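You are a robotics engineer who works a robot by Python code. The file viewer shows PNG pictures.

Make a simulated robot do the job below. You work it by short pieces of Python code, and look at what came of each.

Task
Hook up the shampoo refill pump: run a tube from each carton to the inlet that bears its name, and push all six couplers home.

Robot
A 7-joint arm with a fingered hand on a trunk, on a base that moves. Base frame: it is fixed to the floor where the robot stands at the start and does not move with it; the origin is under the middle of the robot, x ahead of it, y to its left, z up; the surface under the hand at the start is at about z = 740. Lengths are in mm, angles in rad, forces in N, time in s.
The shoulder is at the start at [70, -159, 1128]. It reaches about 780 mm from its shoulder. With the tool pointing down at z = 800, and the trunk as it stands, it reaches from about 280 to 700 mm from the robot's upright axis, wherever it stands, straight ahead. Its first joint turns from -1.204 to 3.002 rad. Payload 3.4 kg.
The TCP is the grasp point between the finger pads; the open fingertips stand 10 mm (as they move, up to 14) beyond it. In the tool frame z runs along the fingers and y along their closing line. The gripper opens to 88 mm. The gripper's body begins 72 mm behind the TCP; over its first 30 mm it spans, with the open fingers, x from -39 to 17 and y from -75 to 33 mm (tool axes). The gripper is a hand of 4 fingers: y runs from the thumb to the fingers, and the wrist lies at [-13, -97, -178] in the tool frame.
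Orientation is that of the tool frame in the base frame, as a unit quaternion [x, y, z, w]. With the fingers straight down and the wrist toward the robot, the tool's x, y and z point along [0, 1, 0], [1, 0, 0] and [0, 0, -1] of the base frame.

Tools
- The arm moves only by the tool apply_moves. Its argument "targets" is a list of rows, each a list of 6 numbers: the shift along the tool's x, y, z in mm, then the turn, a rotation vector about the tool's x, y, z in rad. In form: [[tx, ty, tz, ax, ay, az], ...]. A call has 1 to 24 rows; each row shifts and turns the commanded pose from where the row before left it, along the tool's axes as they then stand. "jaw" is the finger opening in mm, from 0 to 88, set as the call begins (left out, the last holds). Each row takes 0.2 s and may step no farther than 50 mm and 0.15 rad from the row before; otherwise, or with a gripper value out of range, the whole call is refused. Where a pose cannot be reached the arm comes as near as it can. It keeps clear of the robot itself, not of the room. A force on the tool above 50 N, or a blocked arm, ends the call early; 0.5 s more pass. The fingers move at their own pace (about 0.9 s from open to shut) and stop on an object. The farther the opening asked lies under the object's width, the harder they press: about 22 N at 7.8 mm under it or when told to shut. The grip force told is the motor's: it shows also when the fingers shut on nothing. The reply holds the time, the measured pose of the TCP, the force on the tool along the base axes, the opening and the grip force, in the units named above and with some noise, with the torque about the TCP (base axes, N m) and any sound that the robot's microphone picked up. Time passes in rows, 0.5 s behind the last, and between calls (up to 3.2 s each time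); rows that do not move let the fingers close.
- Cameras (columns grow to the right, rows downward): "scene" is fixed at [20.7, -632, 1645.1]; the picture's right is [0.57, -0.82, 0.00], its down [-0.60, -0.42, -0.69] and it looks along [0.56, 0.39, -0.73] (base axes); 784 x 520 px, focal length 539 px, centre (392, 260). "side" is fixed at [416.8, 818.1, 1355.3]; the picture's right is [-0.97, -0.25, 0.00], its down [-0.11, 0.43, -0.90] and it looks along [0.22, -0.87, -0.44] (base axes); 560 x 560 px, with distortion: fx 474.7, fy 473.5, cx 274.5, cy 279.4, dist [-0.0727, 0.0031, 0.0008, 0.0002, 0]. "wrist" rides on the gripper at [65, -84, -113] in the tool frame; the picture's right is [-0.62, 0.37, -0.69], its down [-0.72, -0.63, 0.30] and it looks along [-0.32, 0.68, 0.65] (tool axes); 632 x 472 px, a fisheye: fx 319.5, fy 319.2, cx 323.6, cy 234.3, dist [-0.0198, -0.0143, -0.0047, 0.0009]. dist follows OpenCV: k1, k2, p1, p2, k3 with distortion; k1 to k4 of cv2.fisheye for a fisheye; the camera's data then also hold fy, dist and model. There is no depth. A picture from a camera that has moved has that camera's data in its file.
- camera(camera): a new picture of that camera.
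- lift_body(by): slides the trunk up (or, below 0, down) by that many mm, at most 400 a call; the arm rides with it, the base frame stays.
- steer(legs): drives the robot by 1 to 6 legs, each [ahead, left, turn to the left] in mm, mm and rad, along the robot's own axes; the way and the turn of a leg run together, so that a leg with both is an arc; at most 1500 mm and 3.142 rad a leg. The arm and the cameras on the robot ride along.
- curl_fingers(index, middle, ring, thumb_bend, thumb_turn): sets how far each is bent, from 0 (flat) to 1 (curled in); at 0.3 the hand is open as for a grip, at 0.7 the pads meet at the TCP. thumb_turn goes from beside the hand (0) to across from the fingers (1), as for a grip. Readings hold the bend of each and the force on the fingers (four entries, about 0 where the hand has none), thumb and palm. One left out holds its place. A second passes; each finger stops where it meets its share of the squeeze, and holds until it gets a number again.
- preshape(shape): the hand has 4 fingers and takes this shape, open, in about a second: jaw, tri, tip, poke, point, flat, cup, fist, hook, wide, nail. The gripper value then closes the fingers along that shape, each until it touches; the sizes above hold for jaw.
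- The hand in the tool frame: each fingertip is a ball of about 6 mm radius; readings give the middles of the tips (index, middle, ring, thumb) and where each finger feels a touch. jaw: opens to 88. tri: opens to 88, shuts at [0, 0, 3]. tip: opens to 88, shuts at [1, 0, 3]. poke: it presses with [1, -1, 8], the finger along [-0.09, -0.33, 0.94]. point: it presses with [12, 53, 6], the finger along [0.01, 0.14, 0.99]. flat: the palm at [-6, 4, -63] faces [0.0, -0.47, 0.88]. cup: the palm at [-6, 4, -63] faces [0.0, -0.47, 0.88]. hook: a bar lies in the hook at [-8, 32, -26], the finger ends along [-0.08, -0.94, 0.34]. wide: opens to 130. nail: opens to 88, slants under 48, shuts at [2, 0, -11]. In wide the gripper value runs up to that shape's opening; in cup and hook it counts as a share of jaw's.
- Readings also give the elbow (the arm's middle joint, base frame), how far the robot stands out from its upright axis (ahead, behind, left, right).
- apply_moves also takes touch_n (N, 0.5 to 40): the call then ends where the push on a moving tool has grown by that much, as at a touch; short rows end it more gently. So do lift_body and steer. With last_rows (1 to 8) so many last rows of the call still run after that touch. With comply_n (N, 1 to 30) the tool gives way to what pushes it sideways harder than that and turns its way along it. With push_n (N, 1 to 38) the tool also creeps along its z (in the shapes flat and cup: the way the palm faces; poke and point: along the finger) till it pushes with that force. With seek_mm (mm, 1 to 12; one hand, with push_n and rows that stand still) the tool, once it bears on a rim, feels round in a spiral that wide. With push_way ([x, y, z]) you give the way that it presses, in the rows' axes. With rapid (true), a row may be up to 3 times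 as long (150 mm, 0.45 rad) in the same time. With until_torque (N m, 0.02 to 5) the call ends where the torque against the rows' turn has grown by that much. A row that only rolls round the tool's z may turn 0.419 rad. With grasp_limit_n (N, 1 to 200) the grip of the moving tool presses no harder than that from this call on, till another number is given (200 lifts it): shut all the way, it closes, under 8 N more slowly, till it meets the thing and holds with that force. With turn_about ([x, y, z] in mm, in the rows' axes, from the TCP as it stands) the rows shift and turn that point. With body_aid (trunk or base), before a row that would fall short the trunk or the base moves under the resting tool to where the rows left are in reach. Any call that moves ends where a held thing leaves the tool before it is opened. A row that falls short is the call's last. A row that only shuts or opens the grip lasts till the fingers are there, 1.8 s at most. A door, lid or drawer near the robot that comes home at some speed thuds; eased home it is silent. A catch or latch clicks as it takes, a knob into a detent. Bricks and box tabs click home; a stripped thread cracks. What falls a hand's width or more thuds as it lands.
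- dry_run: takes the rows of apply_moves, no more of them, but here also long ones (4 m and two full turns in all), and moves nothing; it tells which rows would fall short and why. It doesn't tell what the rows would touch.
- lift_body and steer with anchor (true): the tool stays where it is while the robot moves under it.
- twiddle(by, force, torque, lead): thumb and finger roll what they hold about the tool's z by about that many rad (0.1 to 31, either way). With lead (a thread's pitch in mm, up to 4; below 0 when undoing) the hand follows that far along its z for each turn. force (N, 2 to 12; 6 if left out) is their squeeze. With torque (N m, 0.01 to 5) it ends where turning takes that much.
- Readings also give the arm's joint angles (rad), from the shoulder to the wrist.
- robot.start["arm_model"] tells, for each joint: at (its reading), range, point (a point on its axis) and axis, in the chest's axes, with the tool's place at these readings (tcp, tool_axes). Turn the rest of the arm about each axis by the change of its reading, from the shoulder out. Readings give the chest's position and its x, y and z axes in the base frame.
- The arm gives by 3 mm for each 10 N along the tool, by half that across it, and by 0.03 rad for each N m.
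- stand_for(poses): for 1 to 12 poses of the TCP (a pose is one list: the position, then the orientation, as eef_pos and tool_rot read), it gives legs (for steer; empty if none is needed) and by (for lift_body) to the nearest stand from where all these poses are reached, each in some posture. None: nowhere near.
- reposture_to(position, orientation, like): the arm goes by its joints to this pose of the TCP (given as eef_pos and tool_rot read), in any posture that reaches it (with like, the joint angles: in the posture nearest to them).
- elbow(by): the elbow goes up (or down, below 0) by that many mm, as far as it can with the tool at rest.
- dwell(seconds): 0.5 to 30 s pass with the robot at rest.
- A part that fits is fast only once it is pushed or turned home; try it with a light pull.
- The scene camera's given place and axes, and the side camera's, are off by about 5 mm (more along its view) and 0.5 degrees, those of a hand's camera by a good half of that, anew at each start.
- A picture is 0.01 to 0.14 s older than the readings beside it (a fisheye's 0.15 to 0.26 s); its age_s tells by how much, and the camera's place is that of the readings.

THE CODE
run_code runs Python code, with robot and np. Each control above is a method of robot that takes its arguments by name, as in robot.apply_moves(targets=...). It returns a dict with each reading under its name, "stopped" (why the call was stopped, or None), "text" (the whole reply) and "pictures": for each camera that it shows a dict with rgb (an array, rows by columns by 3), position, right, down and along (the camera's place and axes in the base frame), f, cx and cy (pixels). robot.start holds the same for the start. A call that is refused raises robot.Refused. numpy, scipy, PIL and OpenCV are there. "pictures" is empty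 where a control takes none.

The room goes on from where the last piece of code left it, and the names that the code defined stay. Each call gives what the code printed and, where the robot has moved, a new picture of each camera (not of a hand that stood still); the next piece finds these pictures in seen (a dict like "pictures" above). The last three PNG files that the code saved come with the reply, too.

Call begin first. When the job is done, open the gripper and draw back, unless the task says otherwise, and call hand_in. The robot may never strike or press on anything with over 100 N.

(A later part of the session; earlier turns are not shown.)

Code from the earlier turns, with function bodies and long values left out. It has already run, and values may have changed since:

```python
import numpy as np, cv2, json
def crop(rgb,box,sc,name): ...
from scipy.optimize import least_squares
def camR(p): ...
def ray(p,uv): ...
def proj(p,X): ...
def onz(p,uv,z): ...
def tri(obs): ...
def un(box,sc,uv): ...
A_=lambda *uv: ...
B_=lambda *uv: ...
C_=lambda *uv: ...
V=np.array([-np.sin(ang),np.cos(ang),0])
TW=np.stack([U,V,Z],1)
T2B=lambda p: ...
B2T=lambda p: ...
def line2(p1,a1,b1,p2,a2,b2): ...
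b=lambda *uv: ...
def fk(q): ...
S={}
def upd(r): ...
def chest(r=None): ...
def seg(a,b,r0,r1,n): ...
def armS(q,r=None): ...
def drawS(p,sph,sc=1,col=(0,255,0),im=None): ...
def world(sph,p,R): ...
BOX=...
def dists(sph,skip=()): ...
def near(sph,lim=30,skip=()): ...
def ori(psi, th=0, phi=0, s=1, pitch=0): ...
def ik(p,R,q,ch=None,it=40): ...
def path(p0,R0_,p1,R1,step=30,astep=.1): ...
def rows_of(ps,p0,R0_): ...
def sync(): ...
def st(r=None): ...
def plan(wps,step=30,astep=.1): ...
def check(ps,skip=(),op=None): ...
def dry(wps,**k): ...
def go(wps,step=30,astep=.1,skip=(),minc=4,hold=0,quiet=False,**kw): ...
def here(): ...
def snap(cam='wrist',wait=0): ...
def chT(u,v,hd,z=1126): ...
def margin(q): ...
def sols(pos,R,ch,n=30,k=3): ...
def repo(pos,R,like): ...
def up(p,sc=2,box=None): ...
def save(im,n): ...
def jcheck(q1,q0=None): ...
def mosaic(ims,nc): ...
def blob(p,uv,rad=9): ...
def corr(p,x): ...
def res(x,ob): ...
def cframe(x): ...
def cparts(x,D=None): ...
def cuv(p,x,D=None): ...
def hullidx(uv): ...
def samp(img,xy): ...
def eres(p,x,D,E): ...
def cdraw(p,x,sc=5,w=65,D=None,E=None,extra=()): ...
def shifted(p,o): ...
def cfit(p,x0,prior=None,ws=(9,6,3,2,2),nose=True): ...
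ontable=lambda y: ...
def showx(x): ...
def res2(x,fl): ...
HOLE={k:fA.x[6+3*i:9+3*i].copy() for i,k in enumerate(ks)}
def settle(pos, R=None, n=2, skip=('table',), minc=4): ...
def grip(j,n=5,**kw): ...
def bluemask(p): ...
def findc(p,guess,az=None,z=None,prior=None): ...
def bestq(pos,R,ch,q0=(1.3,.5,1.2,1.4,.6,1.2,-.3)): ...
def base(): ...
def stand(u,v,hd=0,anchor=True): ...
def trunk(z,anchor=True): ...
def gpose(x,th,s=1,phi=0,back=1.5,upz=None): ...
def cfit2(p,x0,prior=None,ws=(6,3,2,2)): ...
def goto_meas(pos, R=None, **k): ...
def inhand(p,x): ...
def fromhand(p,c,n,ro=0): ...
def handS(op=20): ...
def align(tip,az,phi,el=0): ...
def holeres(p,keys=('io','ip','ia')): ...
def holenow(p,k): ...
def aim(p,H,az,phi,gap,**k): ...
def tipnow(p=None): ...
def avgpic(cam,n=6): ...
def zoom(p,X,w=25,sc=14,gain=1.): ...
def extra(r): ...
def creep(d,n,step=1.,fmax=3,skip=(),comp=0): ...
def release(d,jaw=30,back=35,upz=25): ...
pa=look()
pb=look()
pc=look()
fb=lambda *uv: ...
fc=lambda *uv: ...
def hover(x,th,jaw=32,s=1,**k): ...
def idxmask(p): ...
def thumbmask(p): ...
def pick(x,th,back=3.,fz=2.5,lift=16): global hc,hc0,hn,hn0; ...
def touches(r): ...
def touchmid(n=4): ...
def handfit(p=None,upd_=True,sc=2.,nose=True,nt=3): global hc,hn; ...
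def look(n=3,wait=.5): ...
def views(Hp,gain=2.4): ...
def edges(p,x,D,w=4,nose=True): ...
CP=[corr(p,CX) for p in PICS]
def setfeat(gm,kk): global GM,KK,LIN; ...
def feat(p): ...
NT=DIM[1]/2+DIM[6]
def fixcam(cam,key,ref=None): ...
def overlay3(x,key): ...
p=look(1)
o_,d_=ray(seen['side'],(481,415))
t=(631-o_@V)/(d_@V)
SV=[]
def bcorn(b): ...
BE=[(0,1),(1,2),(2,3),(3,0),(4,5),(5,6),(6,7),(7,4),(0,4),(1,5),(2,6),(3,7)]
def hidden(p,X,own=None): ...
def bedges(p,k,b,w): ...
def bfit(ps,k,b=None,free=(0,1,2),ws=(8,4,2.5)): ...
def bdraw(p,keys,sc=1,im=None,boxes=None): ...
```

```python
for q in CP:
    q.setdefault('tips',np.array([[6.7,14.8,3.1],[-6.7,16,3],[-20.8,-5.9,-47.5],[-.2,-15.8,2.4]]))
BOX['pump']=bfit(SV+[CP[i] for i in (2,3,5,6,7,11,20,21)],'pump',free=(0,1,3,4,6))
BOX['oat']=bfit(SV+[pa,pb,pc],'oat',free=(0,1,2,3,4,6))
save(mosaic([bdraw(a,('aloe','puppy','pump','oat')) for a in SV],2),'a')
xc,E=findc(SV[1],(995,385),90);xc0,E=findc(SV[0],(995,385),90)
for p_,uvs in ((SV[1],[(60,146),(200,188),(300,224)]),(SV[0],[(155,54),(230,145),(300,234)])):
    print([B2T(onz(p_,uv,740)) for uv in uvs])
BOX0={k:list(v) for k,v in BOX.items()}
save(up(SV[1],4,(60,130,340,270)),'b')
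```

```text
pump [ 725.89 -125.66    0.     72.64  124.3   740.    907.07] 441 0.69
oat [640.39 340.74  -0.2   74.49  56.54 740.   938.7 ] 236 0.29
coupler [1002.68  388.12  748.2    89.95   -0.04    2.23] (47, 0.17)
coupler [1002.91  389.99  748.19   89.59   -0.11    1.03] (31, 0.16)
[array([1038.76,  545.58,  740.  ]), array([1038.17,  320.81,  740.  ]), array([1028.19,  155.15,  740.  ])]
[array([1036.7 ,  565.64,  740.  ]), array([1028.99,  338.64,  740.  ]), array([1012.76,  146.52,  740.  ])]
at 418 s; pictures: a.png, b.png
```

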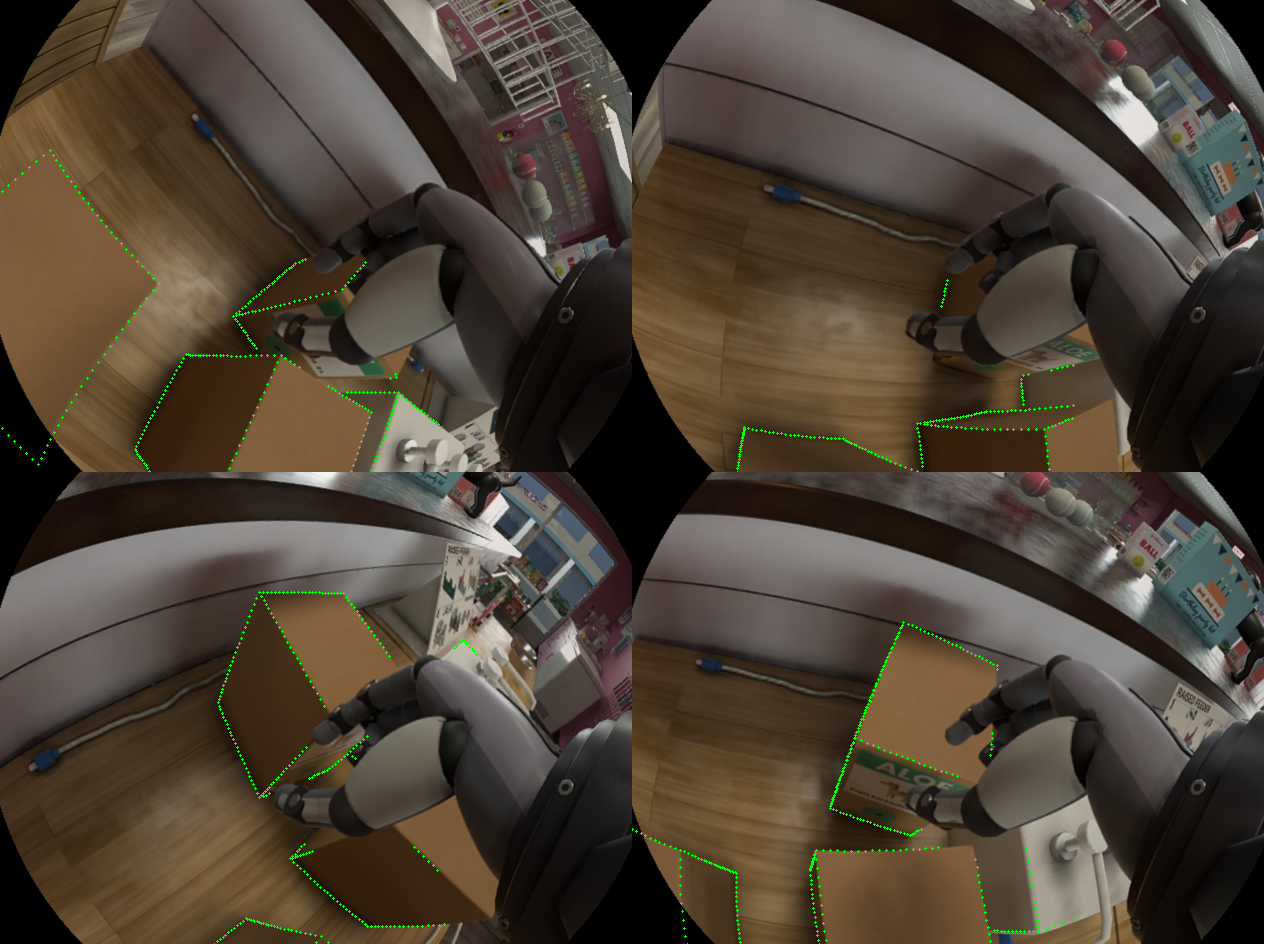

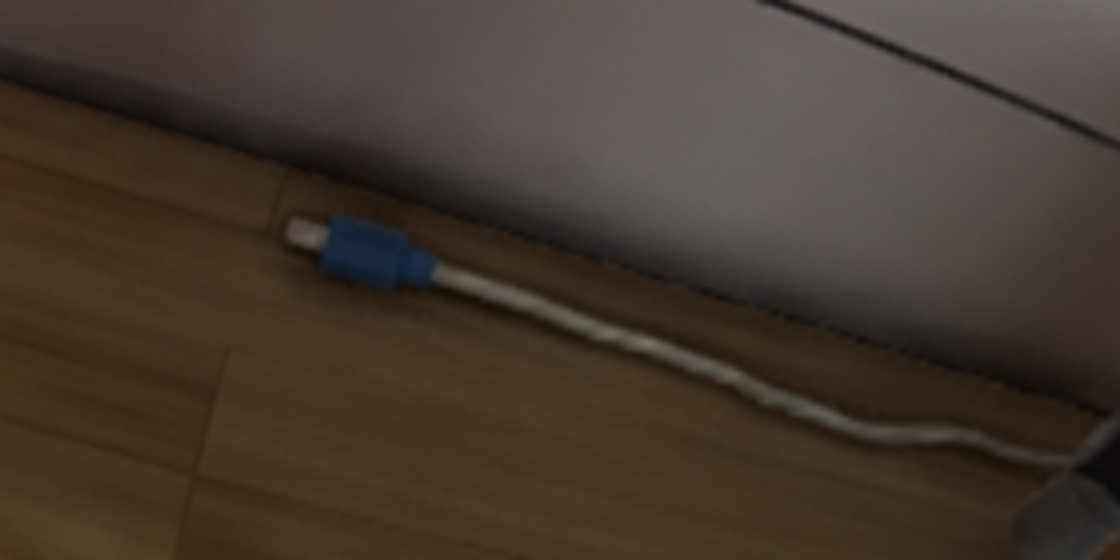

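```python
BOX['pump']=[724.5,-125.7,0,75,123,740,913]
def port(b):
    a=np.radians(b[2]);return np.array([b[0]-b[3]*np.cos(a),b[1]-b[3]*np.sin(a),790.1])
def clear(b,th,ph,gaps=(12,-14)):
    old=BOX['aloe'];BOX['aloe']=b;m=(99,'')
    a=np.radians(b[2]);d=np.array([np.cos(a),np.sin(a),0]);R=ori(b[2],th,ph);t=np.radians(th);hn_=np.array([np.cos(t),0,np.sin(t)])
    for g in gaps:
        pos=T2B(port(b)-d*g)-R@(np.array([0,0,3])+hn_*(NT+2))
        for k,v in dists(world(handS(10),pos,R),('table',)).items():
            if v[0]<m[0]: m=(v[0],k+str(v[1]))
    BOX['aloe']=old;return m
for sh,yw in ((0,-15),(25,-23),(40,-15),(40,-28),(42,-38)):
    b=list(BOX0['aloe']);a=np.radians((yw-15)/2);b[0]+=sh*np.cos(a);b[1]+=sh*np.sin(a);b[2]=yw
    print('shift',sh,yw,port(b))
    for th in (5,15,25,35): print('  ',th,' '.join('%4.0f %-8s'%clear(b,th,ph) for ph in (-45,-30,-15,-5,5)))
```

```text
shift 0 -15 [803.63 109.43 790.1 ]
   5   -9 puppy18   -12 puppy18   -16 puppy21   -20 puppy21   -23 puppy21 
   15  -17 puppy21   -22 puppy21   -27 puppy21   -32 puppy50   -38 puppy51 
   25  -32 oat54     -37 oat54     -37 puppy45   -41 puppy45   -47 puppy50 
   35  -61 oat54     -58 oat54     -47 puppy46   -50 puppy46   -53 puppy47 
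shift 25 -23 [830.64 111.08 790.1 ]
   5    3 aloe8       3 aloe8       3 aloe8       2 aloe50    -10 aloe57  
   15    9 aloe26      9 aloe26      5 puppy21     0 puppy21    -8 aloe57  
   25    7 puppy21     2 puppy21    -5 puppy45   -10 puppy45   -17 puppy50 
   35   -5 oat54     -10 oat54     -20 oat54     -24 oat54     -27 puppy50 
shift 40 -15 [842.27  99.08 790.1 ]
   5    3 aloe8       3 aloe8       3 aloe8       2 aloe50    -10 aloe57  
   15    9 aloe26      9 aloe26      9 aloe26      6 puppy50    -8 aloe57  
   25    6 oat54       2 oat54      -6 puppy50   -12 puppy50   -22 puppy52 
   35  -22 oat54     -26 oat54     -21 oat54     -28 puppy50   -37 puppy51 
shift 40 -28 [847.   110.39 790.1 ]
   5    3 aloe8       3 aloe8       3 aloe8       2 aloe50    -10 aloe57  
   15    9 aloe26      9 aloe26      9 aloe26      9 aloe26     -8 aloe57  
   25    9 aloe26      9 aloe26      9 aloe26      9 aloe26      2 aloe55  
   35    9 aloe26      9 aloe26      6 puppy45     2 puppy45    -4 puppy50 
shift 42 -38 [854.42 117.16 790.1 ]
   5    3 aloe8       3 aloe8       3 aloe8       2 aloe50    -10 aloe57  
   15    9 aloe26      9 aloe26      9 aloe26      9 aloe26     -8 aloe57  
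   25    9 aloe26      9 aloe26      9 aloe26      9 aloe26      2 aloe55  
   35    9 aloe26      9 aloe26      9 aloe26      9 aloe26      9 aloe26
at 418 s; pictures: none, as the robot has not moved
```

```python
b=BOX['aloe'];a=np.radians(b[2]);dA=np.array([np.cos(a),np.sin(a),0]);lA=np.array([-np.sin(a),np.cos(a),0])
R=ori(-15,30,-10);c0=port(b)+lA*25;c0[2]=926
grip(0,6)
go([((770,150,1000),R),(c0-dA*16+[0,0,25],None),(c0-dA*14,None)],step=20)
pm0=look(2)
def pushlog(d,n,step,fmax,skip=('aloe',),minc=2):
    d=np.array(d,float)
    for i in range(n):
        ok=go([(here()+d*step,None)],hold=3,quiet=True,minc=minc,skip=skip)
        r=S['r'];F=B2T(r['mean force']);print(i,'tcp',B2T(S['p']),'F',F,'along',round(-F@d,1),r['fingertips'][0],r['fingertips'][3],extra(r))
        if -F@d>fmax or not ok: break
pushlog(dA,11,1.6,14)
pm1=look(2)
save(np.hstack([up(pm0,1),up(pm1,1)]),'a')
```

```text
T [ 767.05  131.35 1022.2 ] err [-2.95  1.35  2.2 ] aerr [-0.02 -0.39  0.04] F [0.   0.02 0.09] op 0.2 g 22.2 q [ 1.69  1.21  1.38  1.76  1.07  0.93 -1.75] 
  tips [[4.5, -8.9, -1.6], [-6.7, -0.2, -44.5], [-21.4, -5.3, -53.7], [-4.9, 5.8, -1.7]] [0.1, 0.0, 0.1, 0.0, 0.0, 0.0]
T [796.52 137.4  928.9 ] err [-0.02  0.28  2.9 ] aerr [-0.4  -0.21 -0.05] F [ 0.53 -0.55 -0.2 ] op 0.2 g 22.2 q [ 1.44  0.54  1.27  1.25  0.75  1.71 -0.33] 
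0 tcp [798.   136.04 928.5 ] F [-0.01 -0.06  0.09] along -0.0 [2.8, -3.4, 1.2] [-6.1, 1.6, 0.7] []
1 tcp [798.46 137.07 928.  ] F [ 0.01 -0.12 -0.47] along -0.0 [2.8, -3.4, 1.2] [-6.1, 1.6, 0.7] []
2 tcp [801.23 136.84 928.1 ] F [ 0.02  0.09 -0.02] along 0.0 [2.8, -3.4, 1.2] [-6.1, 1.6, 0.7] []
3 tcp [802.41 135.69 929.4 ] F [ 0.28 -0.12  0.12] along -0.3 [2.8, -3.4, 1.2] [-6.1, 1.6, 0.7] []
4 tcp [802.72 136.01 928.7 ] F [-1.89  0.29 -0.29] along 1.9 [2.8, -3.4, 1.2] [-6.1, 1.6, 0.7] []
5 tcp [802.94 135.99 928.7 ] F [-5.13  1.   -1.  ] along 5.2 [2.8, -3.4, 1.2] [-6.1, 1.6, 0.7] []
6 tcp [803.02 136.34 928.8 ] F [-7.79  1.95 -0.75] along 8.0 [2.8, -3.4, 1.2] [-6.1, 1.6, 0.7] []
7 tcp [804.   136.29 928.3 ] F [-8.59  3.64 -1.69] along 9.2 [2.8, -3.4, 1.2] [-6.1, 1.6, 0.7] []
8 tcp [803.49 136.52 929.9 ] F [-9.46  4.7  -1.17] along 10.4 [3.5, -4.6, 1.3] [-6.1, 1.6, 0.7] []
9 tcp [806.59 135.67 928.9 ] F [-9.9   3.95  0.11] along 10.6 [3.5, -4.6, 1.3] [-6.3, -0.3, 1.1] []
10 tcp [807.42 136.3  929.7 ] F [-9.82  5.33  0.19] along 10.9 [3.5, -4.6, 1.3] [-6.3, -0.3, 1.1] []
at 438 s; pictures: scene, wrist, side, a.png
```

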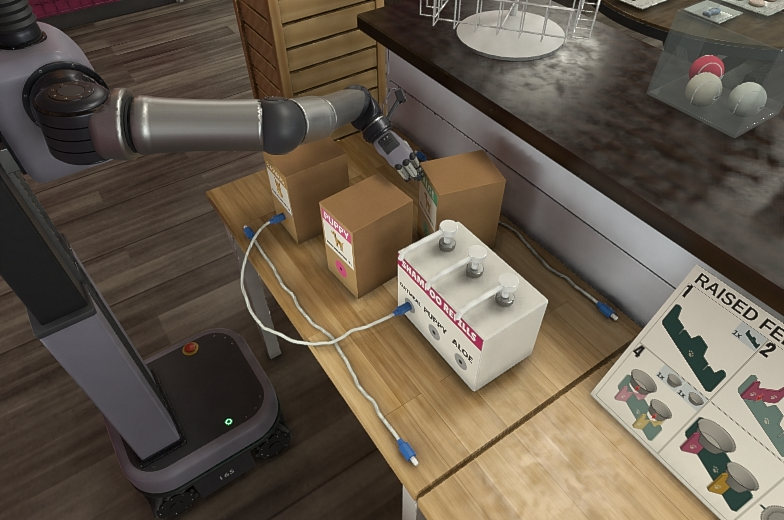

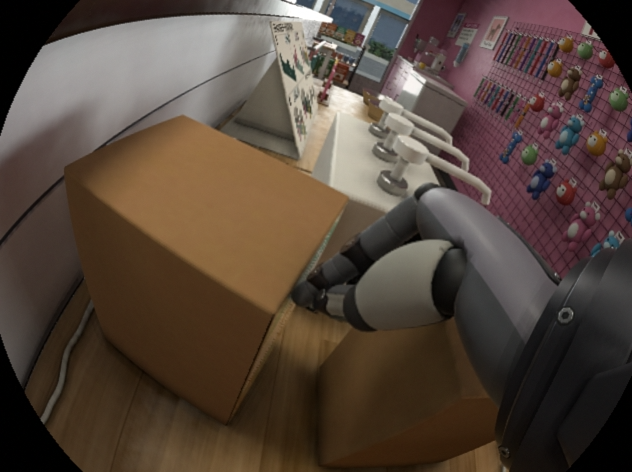

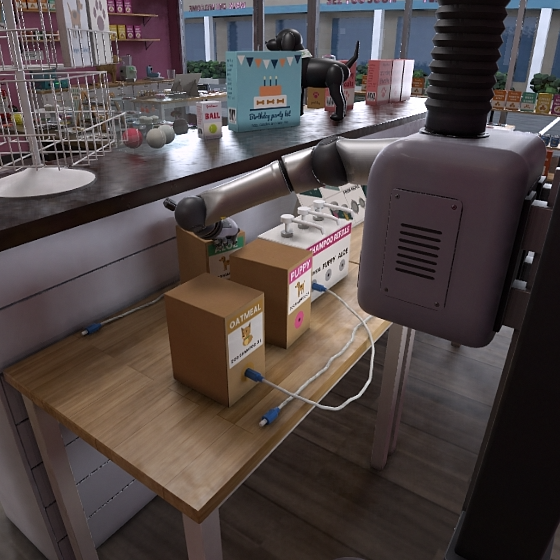

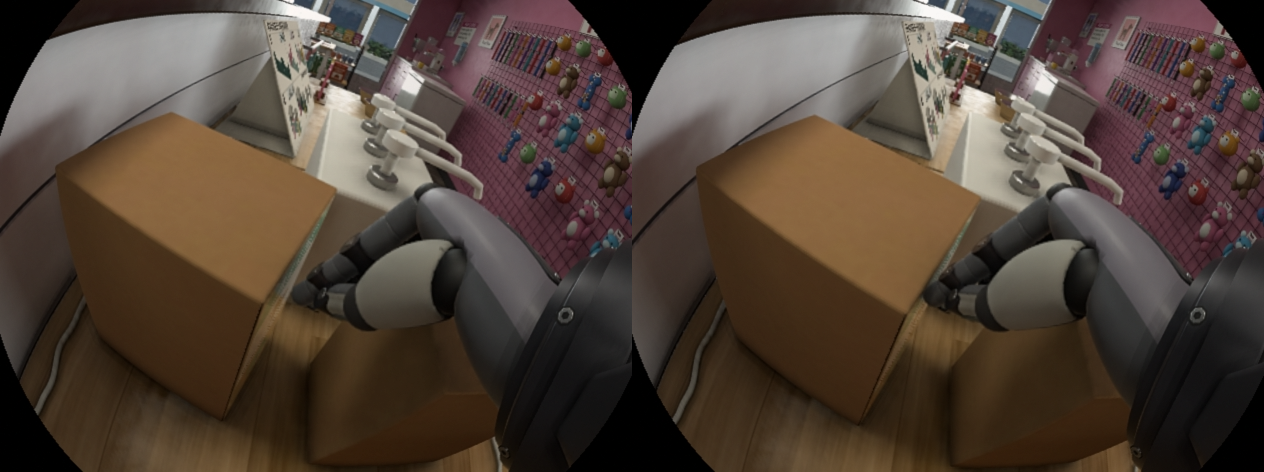

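```python
sc1=avgpic('scene',1)
go([(here()-dA*18,None)],step=2,skip=('aloe',),hold=2)
pm2=look(2);sc2=avgpic('scene',1)
bfit([pm0],'aloe');bfit([pm1],'aloe');bfit([pm2],'aloe')
go([(here()+[0,20,60],None),((820,300,1000),ori(70,15))],jaw=30)
o_=[B2T(onz(SV[1],un((60,130),4,uv),740)) for uv in ((0,78),(290,172),(600,268),(1100,412))];print(o_)
for th,ph in ((20,0),(20,-8),(20,-15),(30,-10)):
    g,R=gpose(xc,th,phi=ph,upz=748);print(th,ph,near(world(handS(28),T2B(g),R),60))
for ch in (chT(190,400,0,1200),chT(250,400,0,1150),chT(330,300,0,1150),chT(330,300,20,1150),chT(330,800,-20,1150),chT(400,850,-30,1130)):
    m,q=bestq(g,R,ch,(1.5,.6,1.2,1.2,.5,.8,-1.5));c,C=ch;_,_,ps,_=fk(q);ps=ps@C.T+c
    print(B2T(ch[0]),m,q,near(np.array(seg(ps[1],ps[3],70,60,6)+seg(ps[3],ps[4],60,55,3)+seg(ps[4],ps[5],52,36,6)),50))
```

```text
T [796.28 137.74 929.1 ] err [0.14 0.52 3.1 ] aerr [-0.26 -0.21 -0.13] F [ 0.03  0.21 -0.02] op 0.2 g 21.4 q [ 1.44  0.54  1.26  1.25  0.76  1.71 -0.33] 
aloe [876.54  89.09 -14.32  74.17  56.68 740.   939.99] 111 0.48
aloe [880.28  90.   -16.24  74.17  56.68 740.   939.99] 97 0.45
aloe [879.67  89.9  -16.37  74.17  56.68 740.   939.99] 113 0.72
T [ 819.45  300.91 1003.3 ] err [-0.55  0.91  3.3 ] aerr [ 0.09 -0.29 -0.09] F [0.12 0.26 0.2 ] op 27.0 g 0.1 q [ 1.72  0.68  1.27  1.53  1.07  0.96 -1.62] 
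[array([1033.56,  543.5 ,  740.  ]), array([1030.16,  421.89,  740.  ]), array([1028.68,  304.54,  740.  ]), array([1031.78,   86.62,  740.  ])]
20 0 {'table': (2.0, 0), 'wall': (-8.7, 4)}
20 -8 {'table': (-0.7, 26), 'wall': (-3.8, 4)}
20 -15 {'table': (-3.1, 26), 'wall': (1.0, 4)}
30 -10 {'table': (-1.5, 26), 'wall': (-2.7, 4)}
[ 190.  400. 1200.] -1 [ 0.98  0.08  2.02  0.36  1.55  0.22 -3.  ] {'oat': (-31.3, 13), 'puppy': (35.7, 8)}
[ 250.  400. 1150.] -1 [ 1.15 -0.17 -0.27  0.1   1.33 -0.37 -0.69] {'oat': (-29.2, 11)}
[ 330.  300. 1150.] 0.31 [ 1.22 -0.1   0.79  0.44  0.94 -0.01 -1.31] {'oat': (37.4, 10), 'puppy': (3.7, 8), 'aloe': (33.2, 11)}
[ 330.  300. 1150.] 1.03 [ 1.1   0.62  1.41  1.07  0.15  0.3  -1.02] {'puppy': (2.2, 8), 'aloe': (-10.1, 10)}
[ 330.  800. 1150.] -1 [ 1.17  0.1  -0.09  0.03  1.2  -0.92 -1.01] {'oat': (2.8, 12)}
[ 400.  850. 1130.] -1 [ 1.2   0.06 -0.09  0.03  1.15 -1.   -1.04] {'oat': (10.6, 11)}
at 450 s; pictures: scene, wrist, side
```

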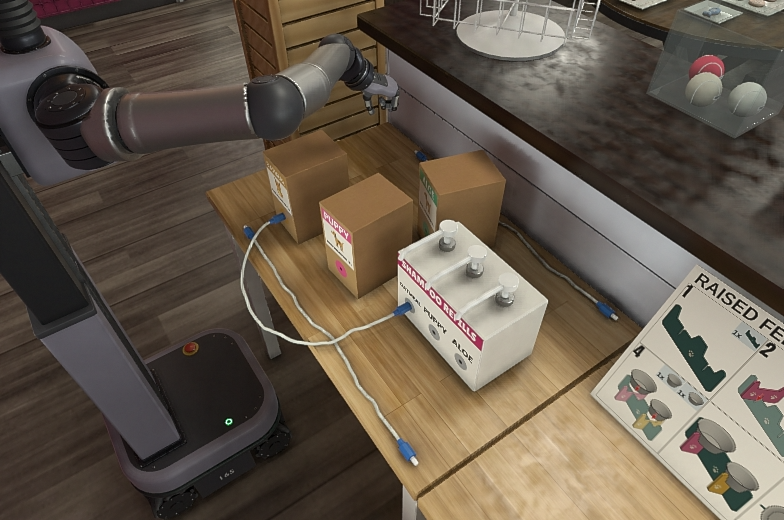

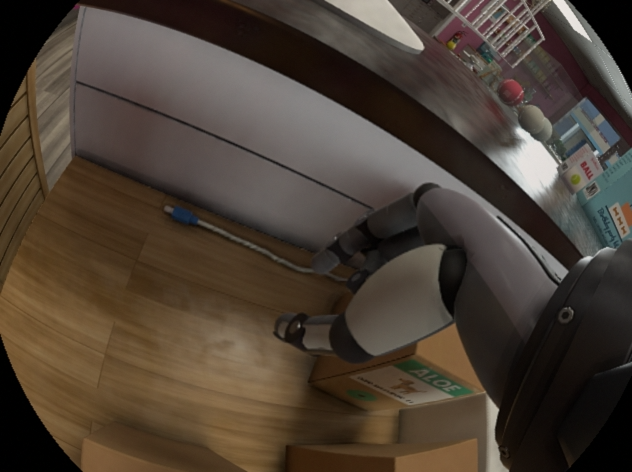

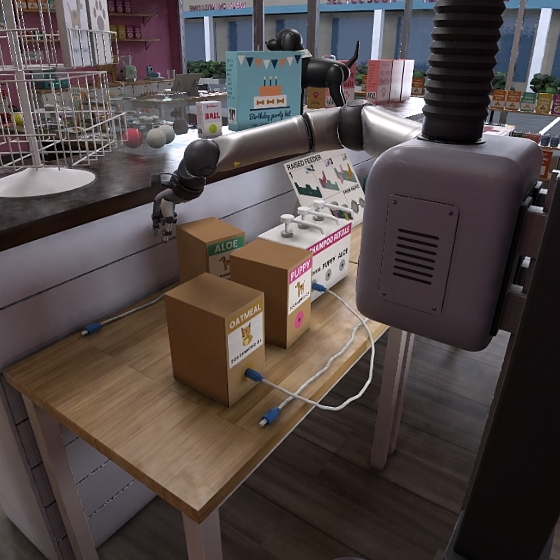

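```python
BOX['aloe'][:3]=[879.5,90,-16.3]
crop(seen['scene']['rgb'],(0,140,400,520),3,'a.png')
print('leg',B2T(onz(seen['scene'],(274,358),0)),'leg R',B2T(onz(seen['side'],(381,468),0)))
for z in (250,300,350): print(z,[B2T(onz(seen['scene'],uv,z))[:2]-base()[:2] for uv in ((180,440),(140,465),(280,400),(220,328))])
# loop apex from both cameras
for a_,b_ in (((243,290),(350,404)),((255,322),(370,385))):
    X,e=tri([(seen['scene'],a_),(seen['side'],b_)]);print(B2T(X),e)
```

```text
leg [491.86 536.09   0.  ] leg R [ 482.48 -296.66    0.  ]
250 [array([ -55.44, -133.15]), array([-165.19, -141.39]), array([ 221.32, -176.41]), array([175.22, 159.55])]
300 [array([ -51.37, -163.79]), array([-157.19, -171.73]), array([ 215.47, -205.5 ]), array([171.03, 118.42])]
350 [array([ -47.3 , -194.43]), array([-149.19, -202.07]), array([ 209.62, -234.58]), array([166.83,  77.3 ])]
[397.82 238.81 728.03] [4.53 4.53]
[389.72 152.1  718.33] [0.46 0.46]
at 450 s; pictures: a.png
```

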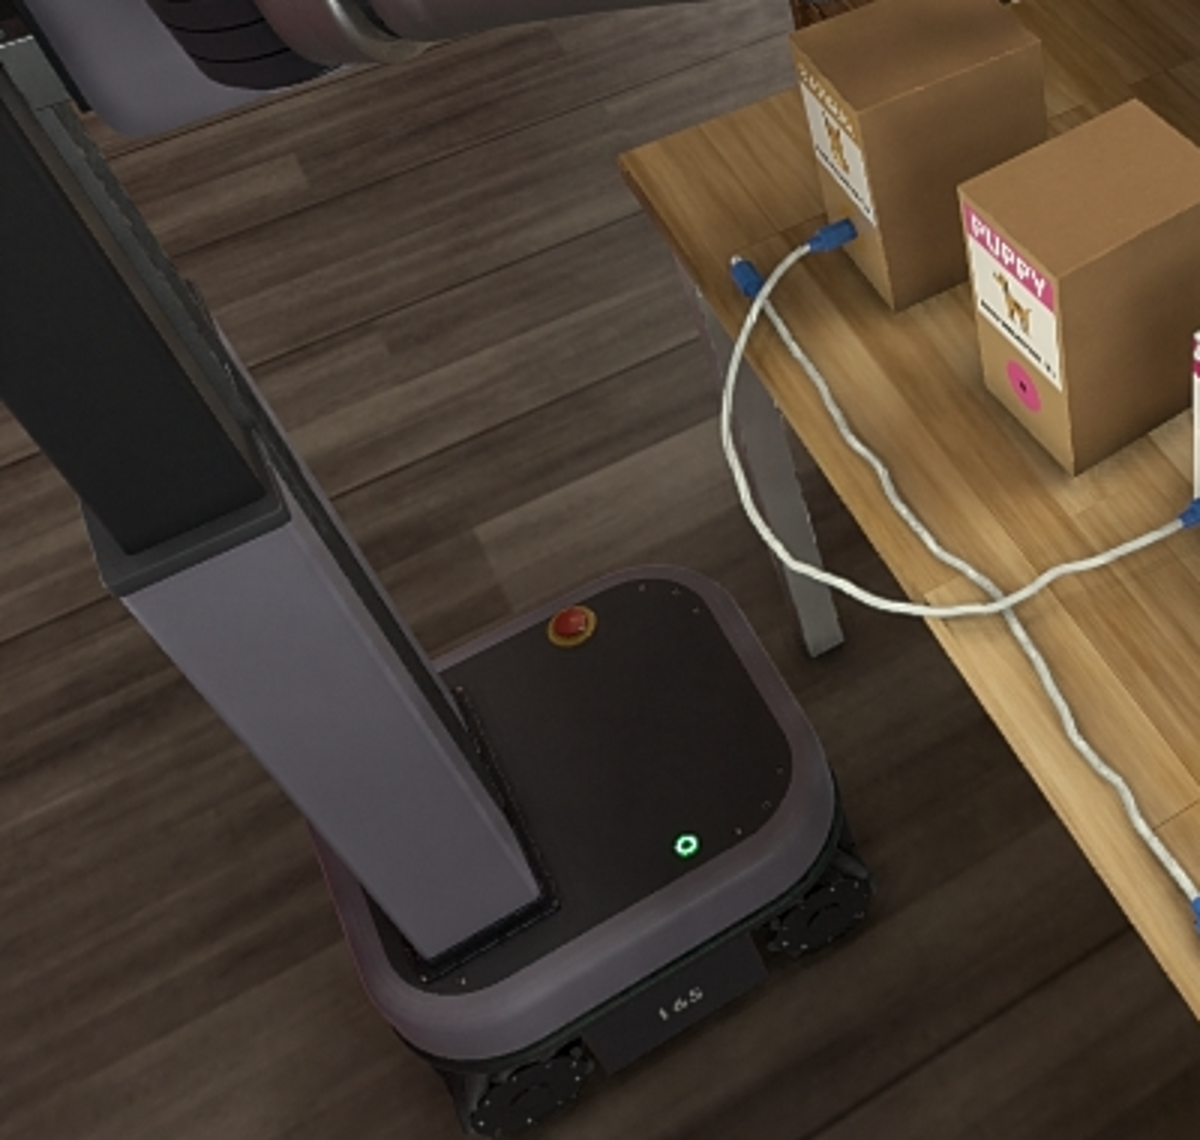

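```python
go([((830,330,1010),ori(90,0))])
stand(200,270,0)
stand(375,270,0)
r=upd(robot.preshape(shape='point'));print(r['fingertips'],r['elbow'])
```

```text
T [ 828.46  329.57 1012.2 ] err [-1.54 -0.43  2.2 ] aerr [-0.09  0.07  0.02] F [ 0.37  0.14 -1.  ] op 27.0 g 0.1 q [ 1.76  0.51  1.24  1.36  1.23  0.98 -2.11] 
T [ 828.62  334.23 1012.2 ] err [0. 0. 0.] aerr [0. 0. 0.] F [-0.22  0.02 -0.2 ] op 27.0 g 0.0 q [ 1.73  0.14  1.28  1.18  1.21  1.08 -1.94] 
base [202.53 266.59   0.  ] 1203.3 [670.0, 248.0, 239.0, 263.0]
T [ 828.47  334.07 1012.7 ] err [0. 0. 0.] aerr [0. 0. 0.] F [ 0.19 -0.78  0.4 ] op 27.0 g 0.2 q [ 1.89  0.35  1.24  2.    1.09  1.33 -1.37] 
base [371.83 272.61   0.29] 1199.1 [496.0, 245.0, 242.0, 292.0]
[[12.1, 55.2, -1.7], [-7.5, -6.6, -43.5], [-21.1, -8.6, -47.7], [15.8, 28.6, -23.0]] [674.3, -209.4, 1276.1]
at 461 s; pictures: scene, wrist, side
```

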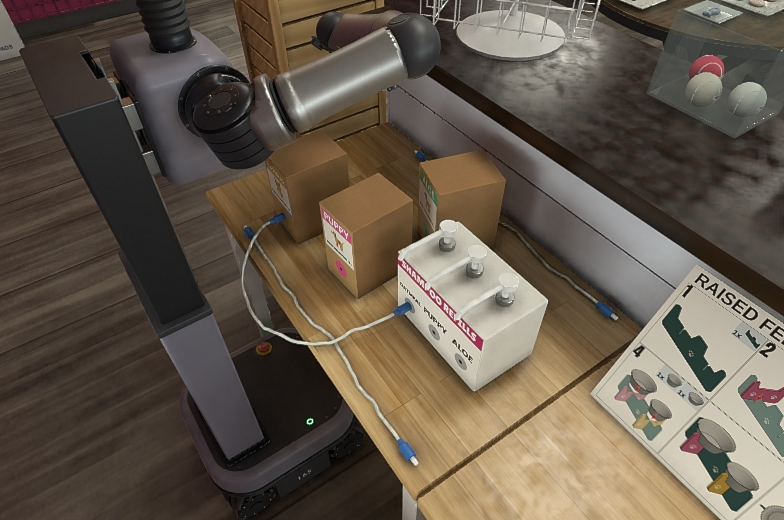

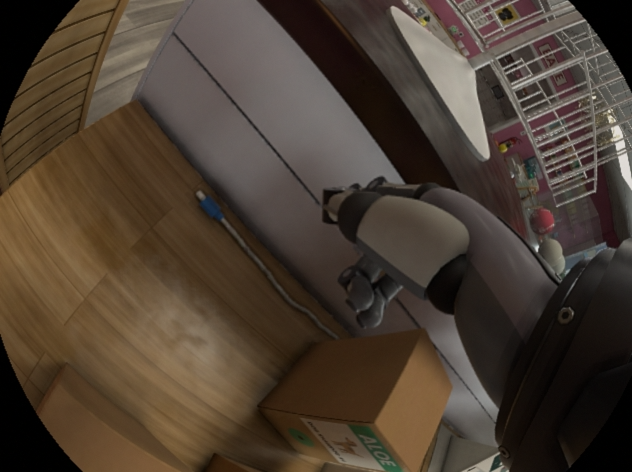

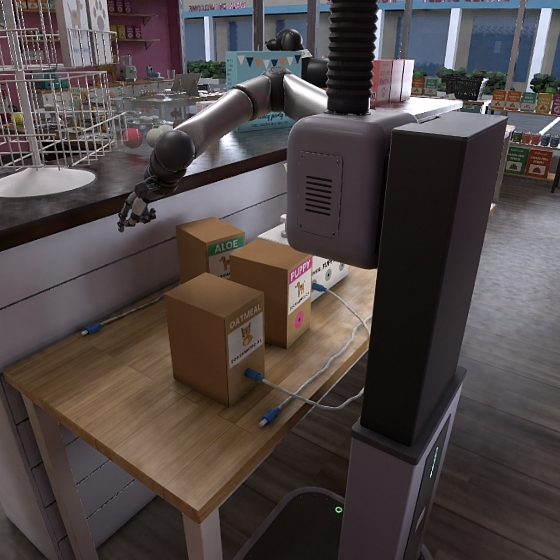

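```python
_hs=handS
def handS(op=20):
    if S['r']['shape']!='point': return _hs(op)
    s=_hs(20) if False else None
    sh=S['r']['shape'];S['r']['shape']='tip';s=_hs(20);S['r']['shape']=sh
    s[0:9]=seg((12,55,-1.7),(11,45,-33),6,7.5,5)+seg((11,45,-33),(9,20,-66),7.5,9,4)
    s[26:35]=seg((16,28.6,-23),(12,0,-42),6.5,9,5)+seg((12,0,-42),(3,-27,-72),11,13,4)
    return s
BOX['wall']=[1132,0,0,100,1500,0,1020]
R=ori(90,0)
go([((860,370,900),R),((915,375,790),None)])
p=look();xc,E=findc(p,(1003,389),90);save(cdraw(p,xc,E=E,w=100,sc=4),'a');print(S['r']['elbow'],near(armS(S['r']['joint angles']),80))
```

```text
T [917.96 377.26 789.1 ] err [ 2.96  2.26 -0.9 ] aerr [ 0.06 -0.32  0.28] F [ 0.   -0.85  0.2 ] op 0.0 g 0.0 q [ 1.37 -0.02  1.    1.17  0.79  0.92 -1.41] 
coupler [1004.24  388.04  748.25   89.2    -0.32    0.83] (73, 0.31)
[716.6, -119.5, 1130.3] {'oat': (67.4, 13)}
at 466 s; pictures: scene, wrist, side, a.png
```

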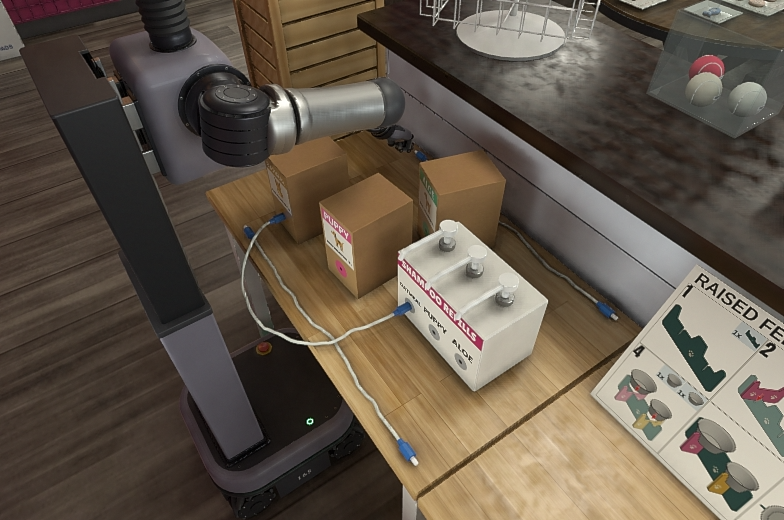

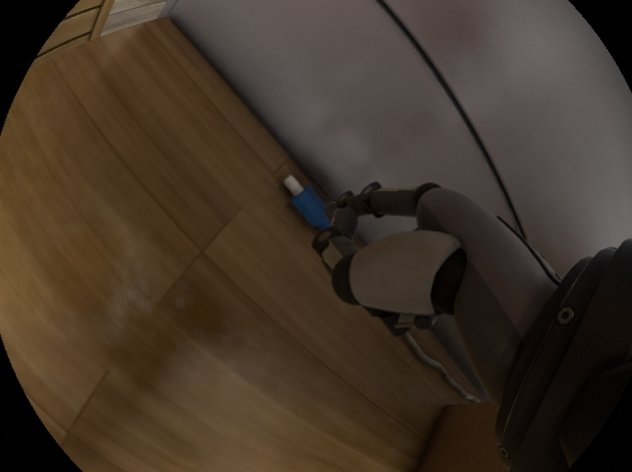

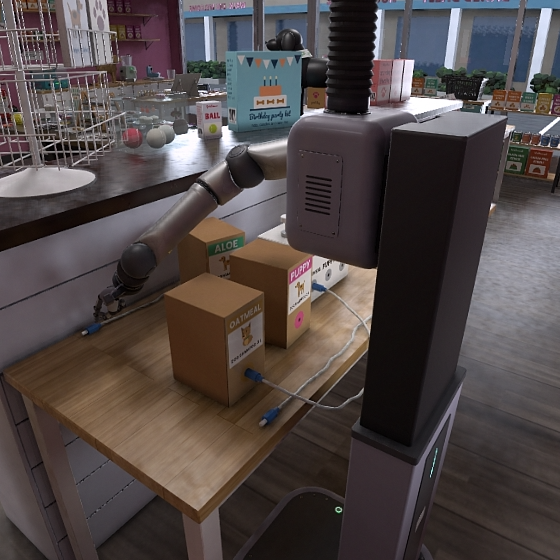

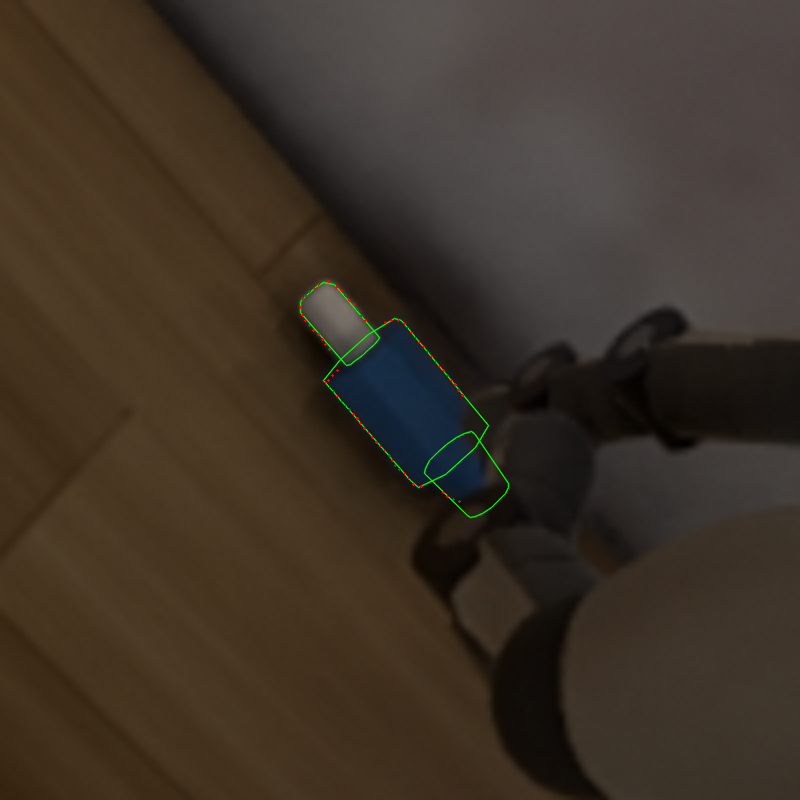

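```python
goto_meas((966,370,772),step=10,touch_n=4,minc=2,skip=('table',))
goto_meas((966,370,748.3),step=4,touch_n=4,minc=2,skip=('table',))
tp=np.array(S['r']['fingertips'][0]);print(B2T(S['p']+S['R']@tp),S['r']['finger forces'])
go([(here()+[-40,-2,0],None),(here()+[-85,-10,0],None)],step=6,touch_n=8,minc=2,skip=('table',))
go([(here()+[0,0,35],None)],skip=('table',))
```

```text
T [964.95 367.62 773.  ] err [1.74 0.03 0.  ] aerr [-0.04 -0.25  0.28] F [ 0.29 -0.21 -0.2 ] op 0.0 g 0.1 q [ 1.28 -0.11  1.01  0.81  0.91  0.76 -1.64] 
T [963.19 370.27 748.  ] err [-0.85  0.28 -0.13] aerr [-0.01 -0.41  0.18] F [ 0.16 -0.15 -0.5 ] op 0.0 g 0.1 q [ 1.19 -0.17  1.    0.65  0.92  0.7  -1.69] 
[1016.06  381.34  747.98] [0.1, 0.0, 0.0, 0.1, 0.1, 0.0]
T [879.5  360.51 747.3 ] err [ 0.46  0.52 -0.83] aerr [-0.01 -0.41  0.18] F [-0.12  0.6   0.2 ] op 0.0 g 0.1 q [ 1.3   0.02  0.94  1.26  0.64  0.94 -1.25] 
T [879.38 360.25 784.5 ] err [0.35 0.26 1.37] aerr [-0.01 -0.41  0.18] F [0.09 0.04 0.1 ] op 0.0 g 0.0 q [ 1.4   0.06  0.96  1.39  0.69  0.99 -1.25]
at 478 s; pictures: scene, wrist, side
```

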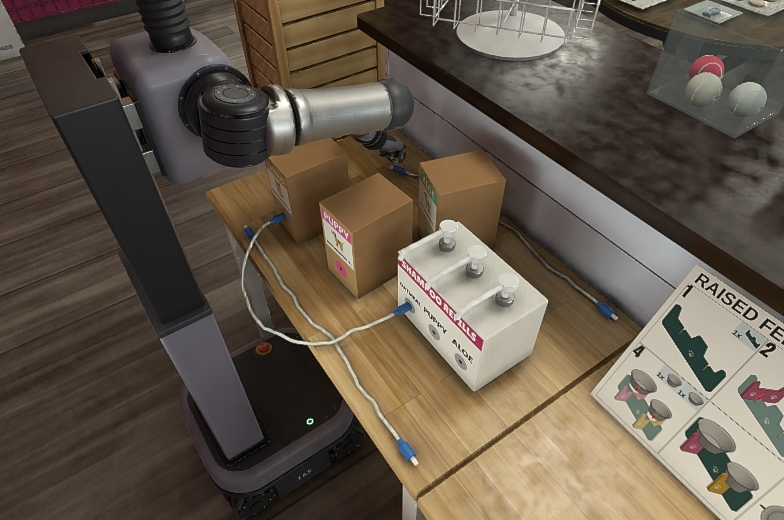

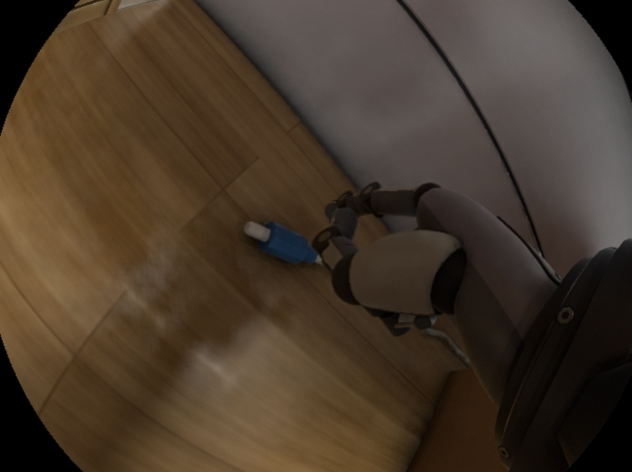

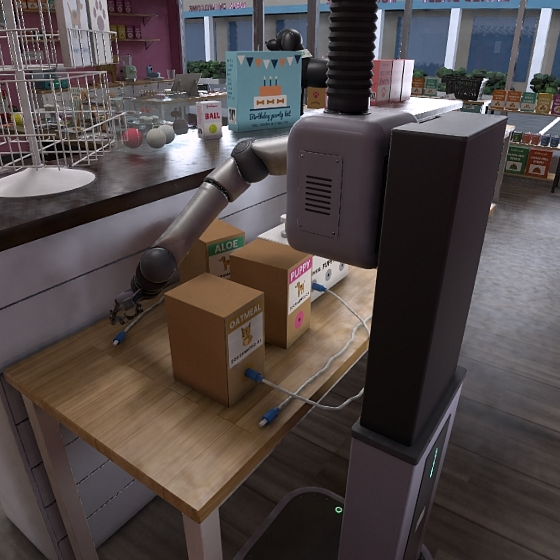

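```python
print('rack floor corner',B2T(onz(pa,(70,206),0)),B2T(onz(pa,(40,190),0)))
go([((880,370,830),None)])
r=upd(robot.preshape(shape='tip'));grip(32,4)
go([((905,375,800),ori(105,5))])
p=look();xc,E=findc(p,(920,380),120);save(cdraw(p,xc,E=E,w=100,sc=4),'a')
```

```text
rack floor corner [ 867.03 1097.22    0.  ] [ 849.39 1274.55    0.  ]
T [881.17 370.77 828.5 ] err [ 1.17  0.77 -1.5 ] aerr [-0.01 -0.41  0.18] F [-0.5  -0.94 -0.2 ] op 0.0 g 0.0 q [ 1.49  0.08  1.02  1.48  0.77  1.05 -1.3 ] 
T [881.39 370.75 828.5 ] err [ 1.39  0.75 -1.5 ] aerr [-0.01 -0.41  0.18] F [ 0.16 -0.07  0.03] op 31.1 g 0.0 q [ 1.49  0.08  1.02  1.48  0.77  1.05 -1.3 ] 
  tips [[0.6, 22.7, 4.2], [-7.8, -3.1, -39.8], [-20.9, -5.4, -47.6], [-0.8, -23.8, 3.2]] [0.1, 0.0, 0.1, 0.0, 0.0, 0.0]
T [907.18 375.52 800.6 ] err [2.18 0.52 0.6 ] aerr [-0.05 -0.01  0.2 ] F [ 0.09 -1.36 -0.6 ] op 31.1 g 0.0 q [ 1.44  0.11  0.97  1.32  0.74  0.67 -1.52] 
coupler [917.06 375.37 748.19 116.69   1.25   3.66] (90, 0.2)
at 484 s; pictures: scene, wrist, side, a.png
```

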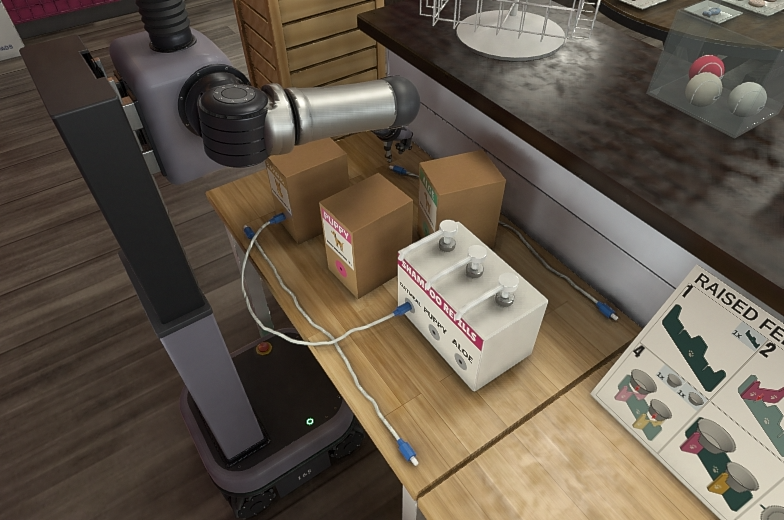

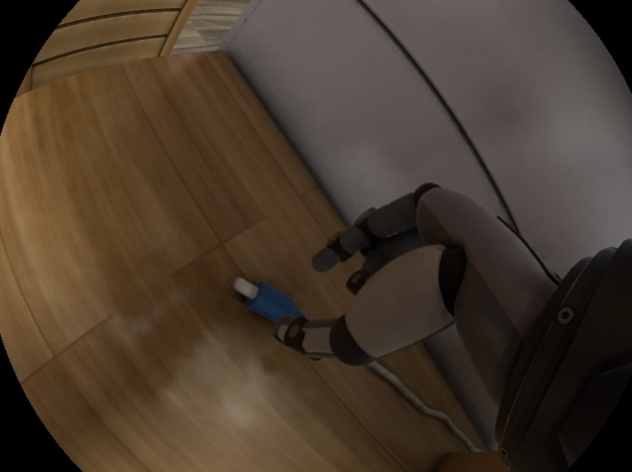

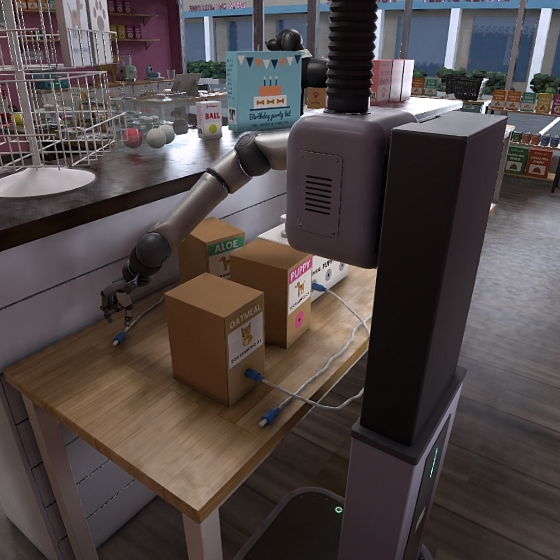

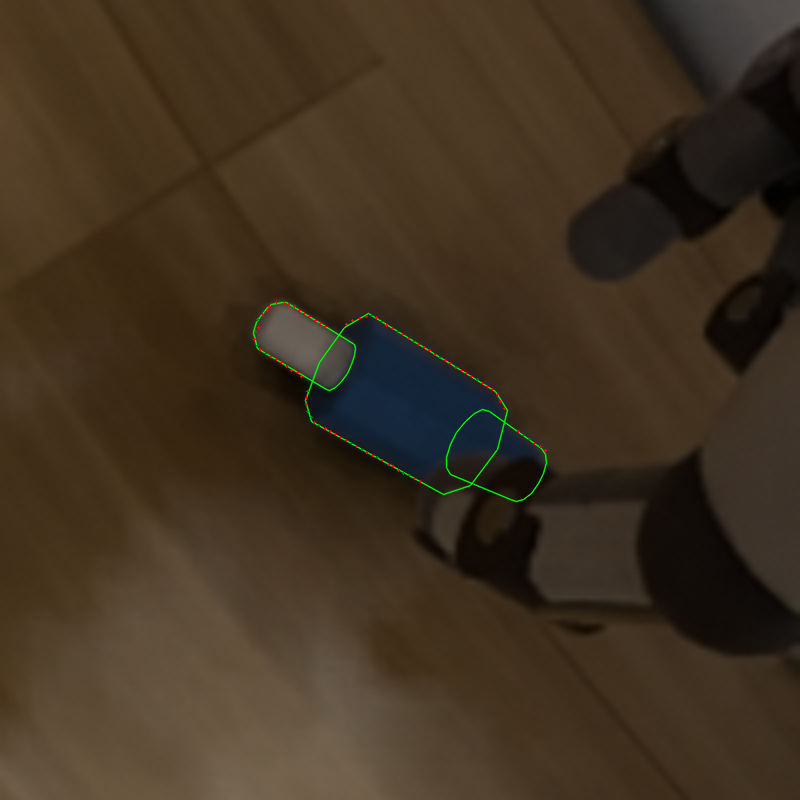

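```python
go([hover(xc,5)],skip=('table',))
p=pick(xc,5,back=0)
dry([((900,500,820),ori(110,5)),((860,570,950),ori(130,5)),((790,590,1150),ori(160,5))])
```

```text
T [923.24 365.9  770.9 ] err [ 2.02 -1.2   0.11] aerr [ 0.15  0.14 -0.13] F [ 0.57  0.75 -0.1 ] op 31.1 g 0.1 q [ 1.41  0.07  0.86  1.13  0.88  0.39 -1.77] 
on table [916.96 374.96 748.23 115.86   0.14   4.37] (114, 0.2)
T [917.48 374.3  749.8 ] err [ 0.98 -0.45  1.14] aerr [-0.03 -0.26  0.05] F [ 0.61 -0.21  3.42] op 32.0 g 0.1 q [ 1.32  0.04  0.9   1.05  0.81  0.4  -1.76] ['touch: [[1.3, 24.4, 10.5], -, -, [-4.5, -25.1, 8.9]]']
[2.2, 0.0, 0.1, 0.0, 1.2, 0.1]
T [917.81 374.85 749.  ] err [1.31 0.1  0.34] aerr [-0.03 -0.26  0.05] F [ 0.21 -0.09  3.4 ] op 11.9 g 21.3 q [ 1.32  0.04  0.9   1.05  0.81  0.4  -1.77] ['touch: [[1.1, 8.5, 4.8], -, -, [-0.1, -10.4, 2.0]]']
  tips [[1.1, 10.6, 2.9], [-7.8, -3.5, -48.4], [-21.3, -5.5, -54.0], [0.6, -14.0, 1.7]] [23.0, 0.1, 0.0, 0.1, 21.7, 0.0]
T [918.7 375.3 763.2] err [ 2.21  0.55 -1.46] aerr [-0.14 -0.22  0.13] F [-0.27  0.43 -0.6 ] op 11.4 g 22.3 q [ 1.36  0.06  0.9   1.11  0.82  0.42 -1.75] ['touch: [[0.9, 8.3, 2.8], -, -, [0.1, -9.8, 2.7]]']
coupler [917.56 375.82 763.21 117.28   1.93   0.91] (69, 0.21) hand [ 0.78 -1.13  1.01] [ 1.   -0.02  0.05] pitch 2.9 tip [905.13 399.93 764.12] touch [  0.83   7.87   3.07  -0.03 -10.13   1.87]
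({'table': (21.2, 0)}, 0.001, array([ 1.85, -0.26,  1.65,  1.07,  1.79,  1.06, -2.97]))
every row is in reach
fingertips at the last pose, as now bent (base frame): [[953.0, 279.0, 1147.0], [955.0, 262.0, 1199.0], [965.0, 250.0, 1203.0], [939.0, 261.0, 1148.0]]
at 499 s; pictures: scene, wrist, side, a.png
```

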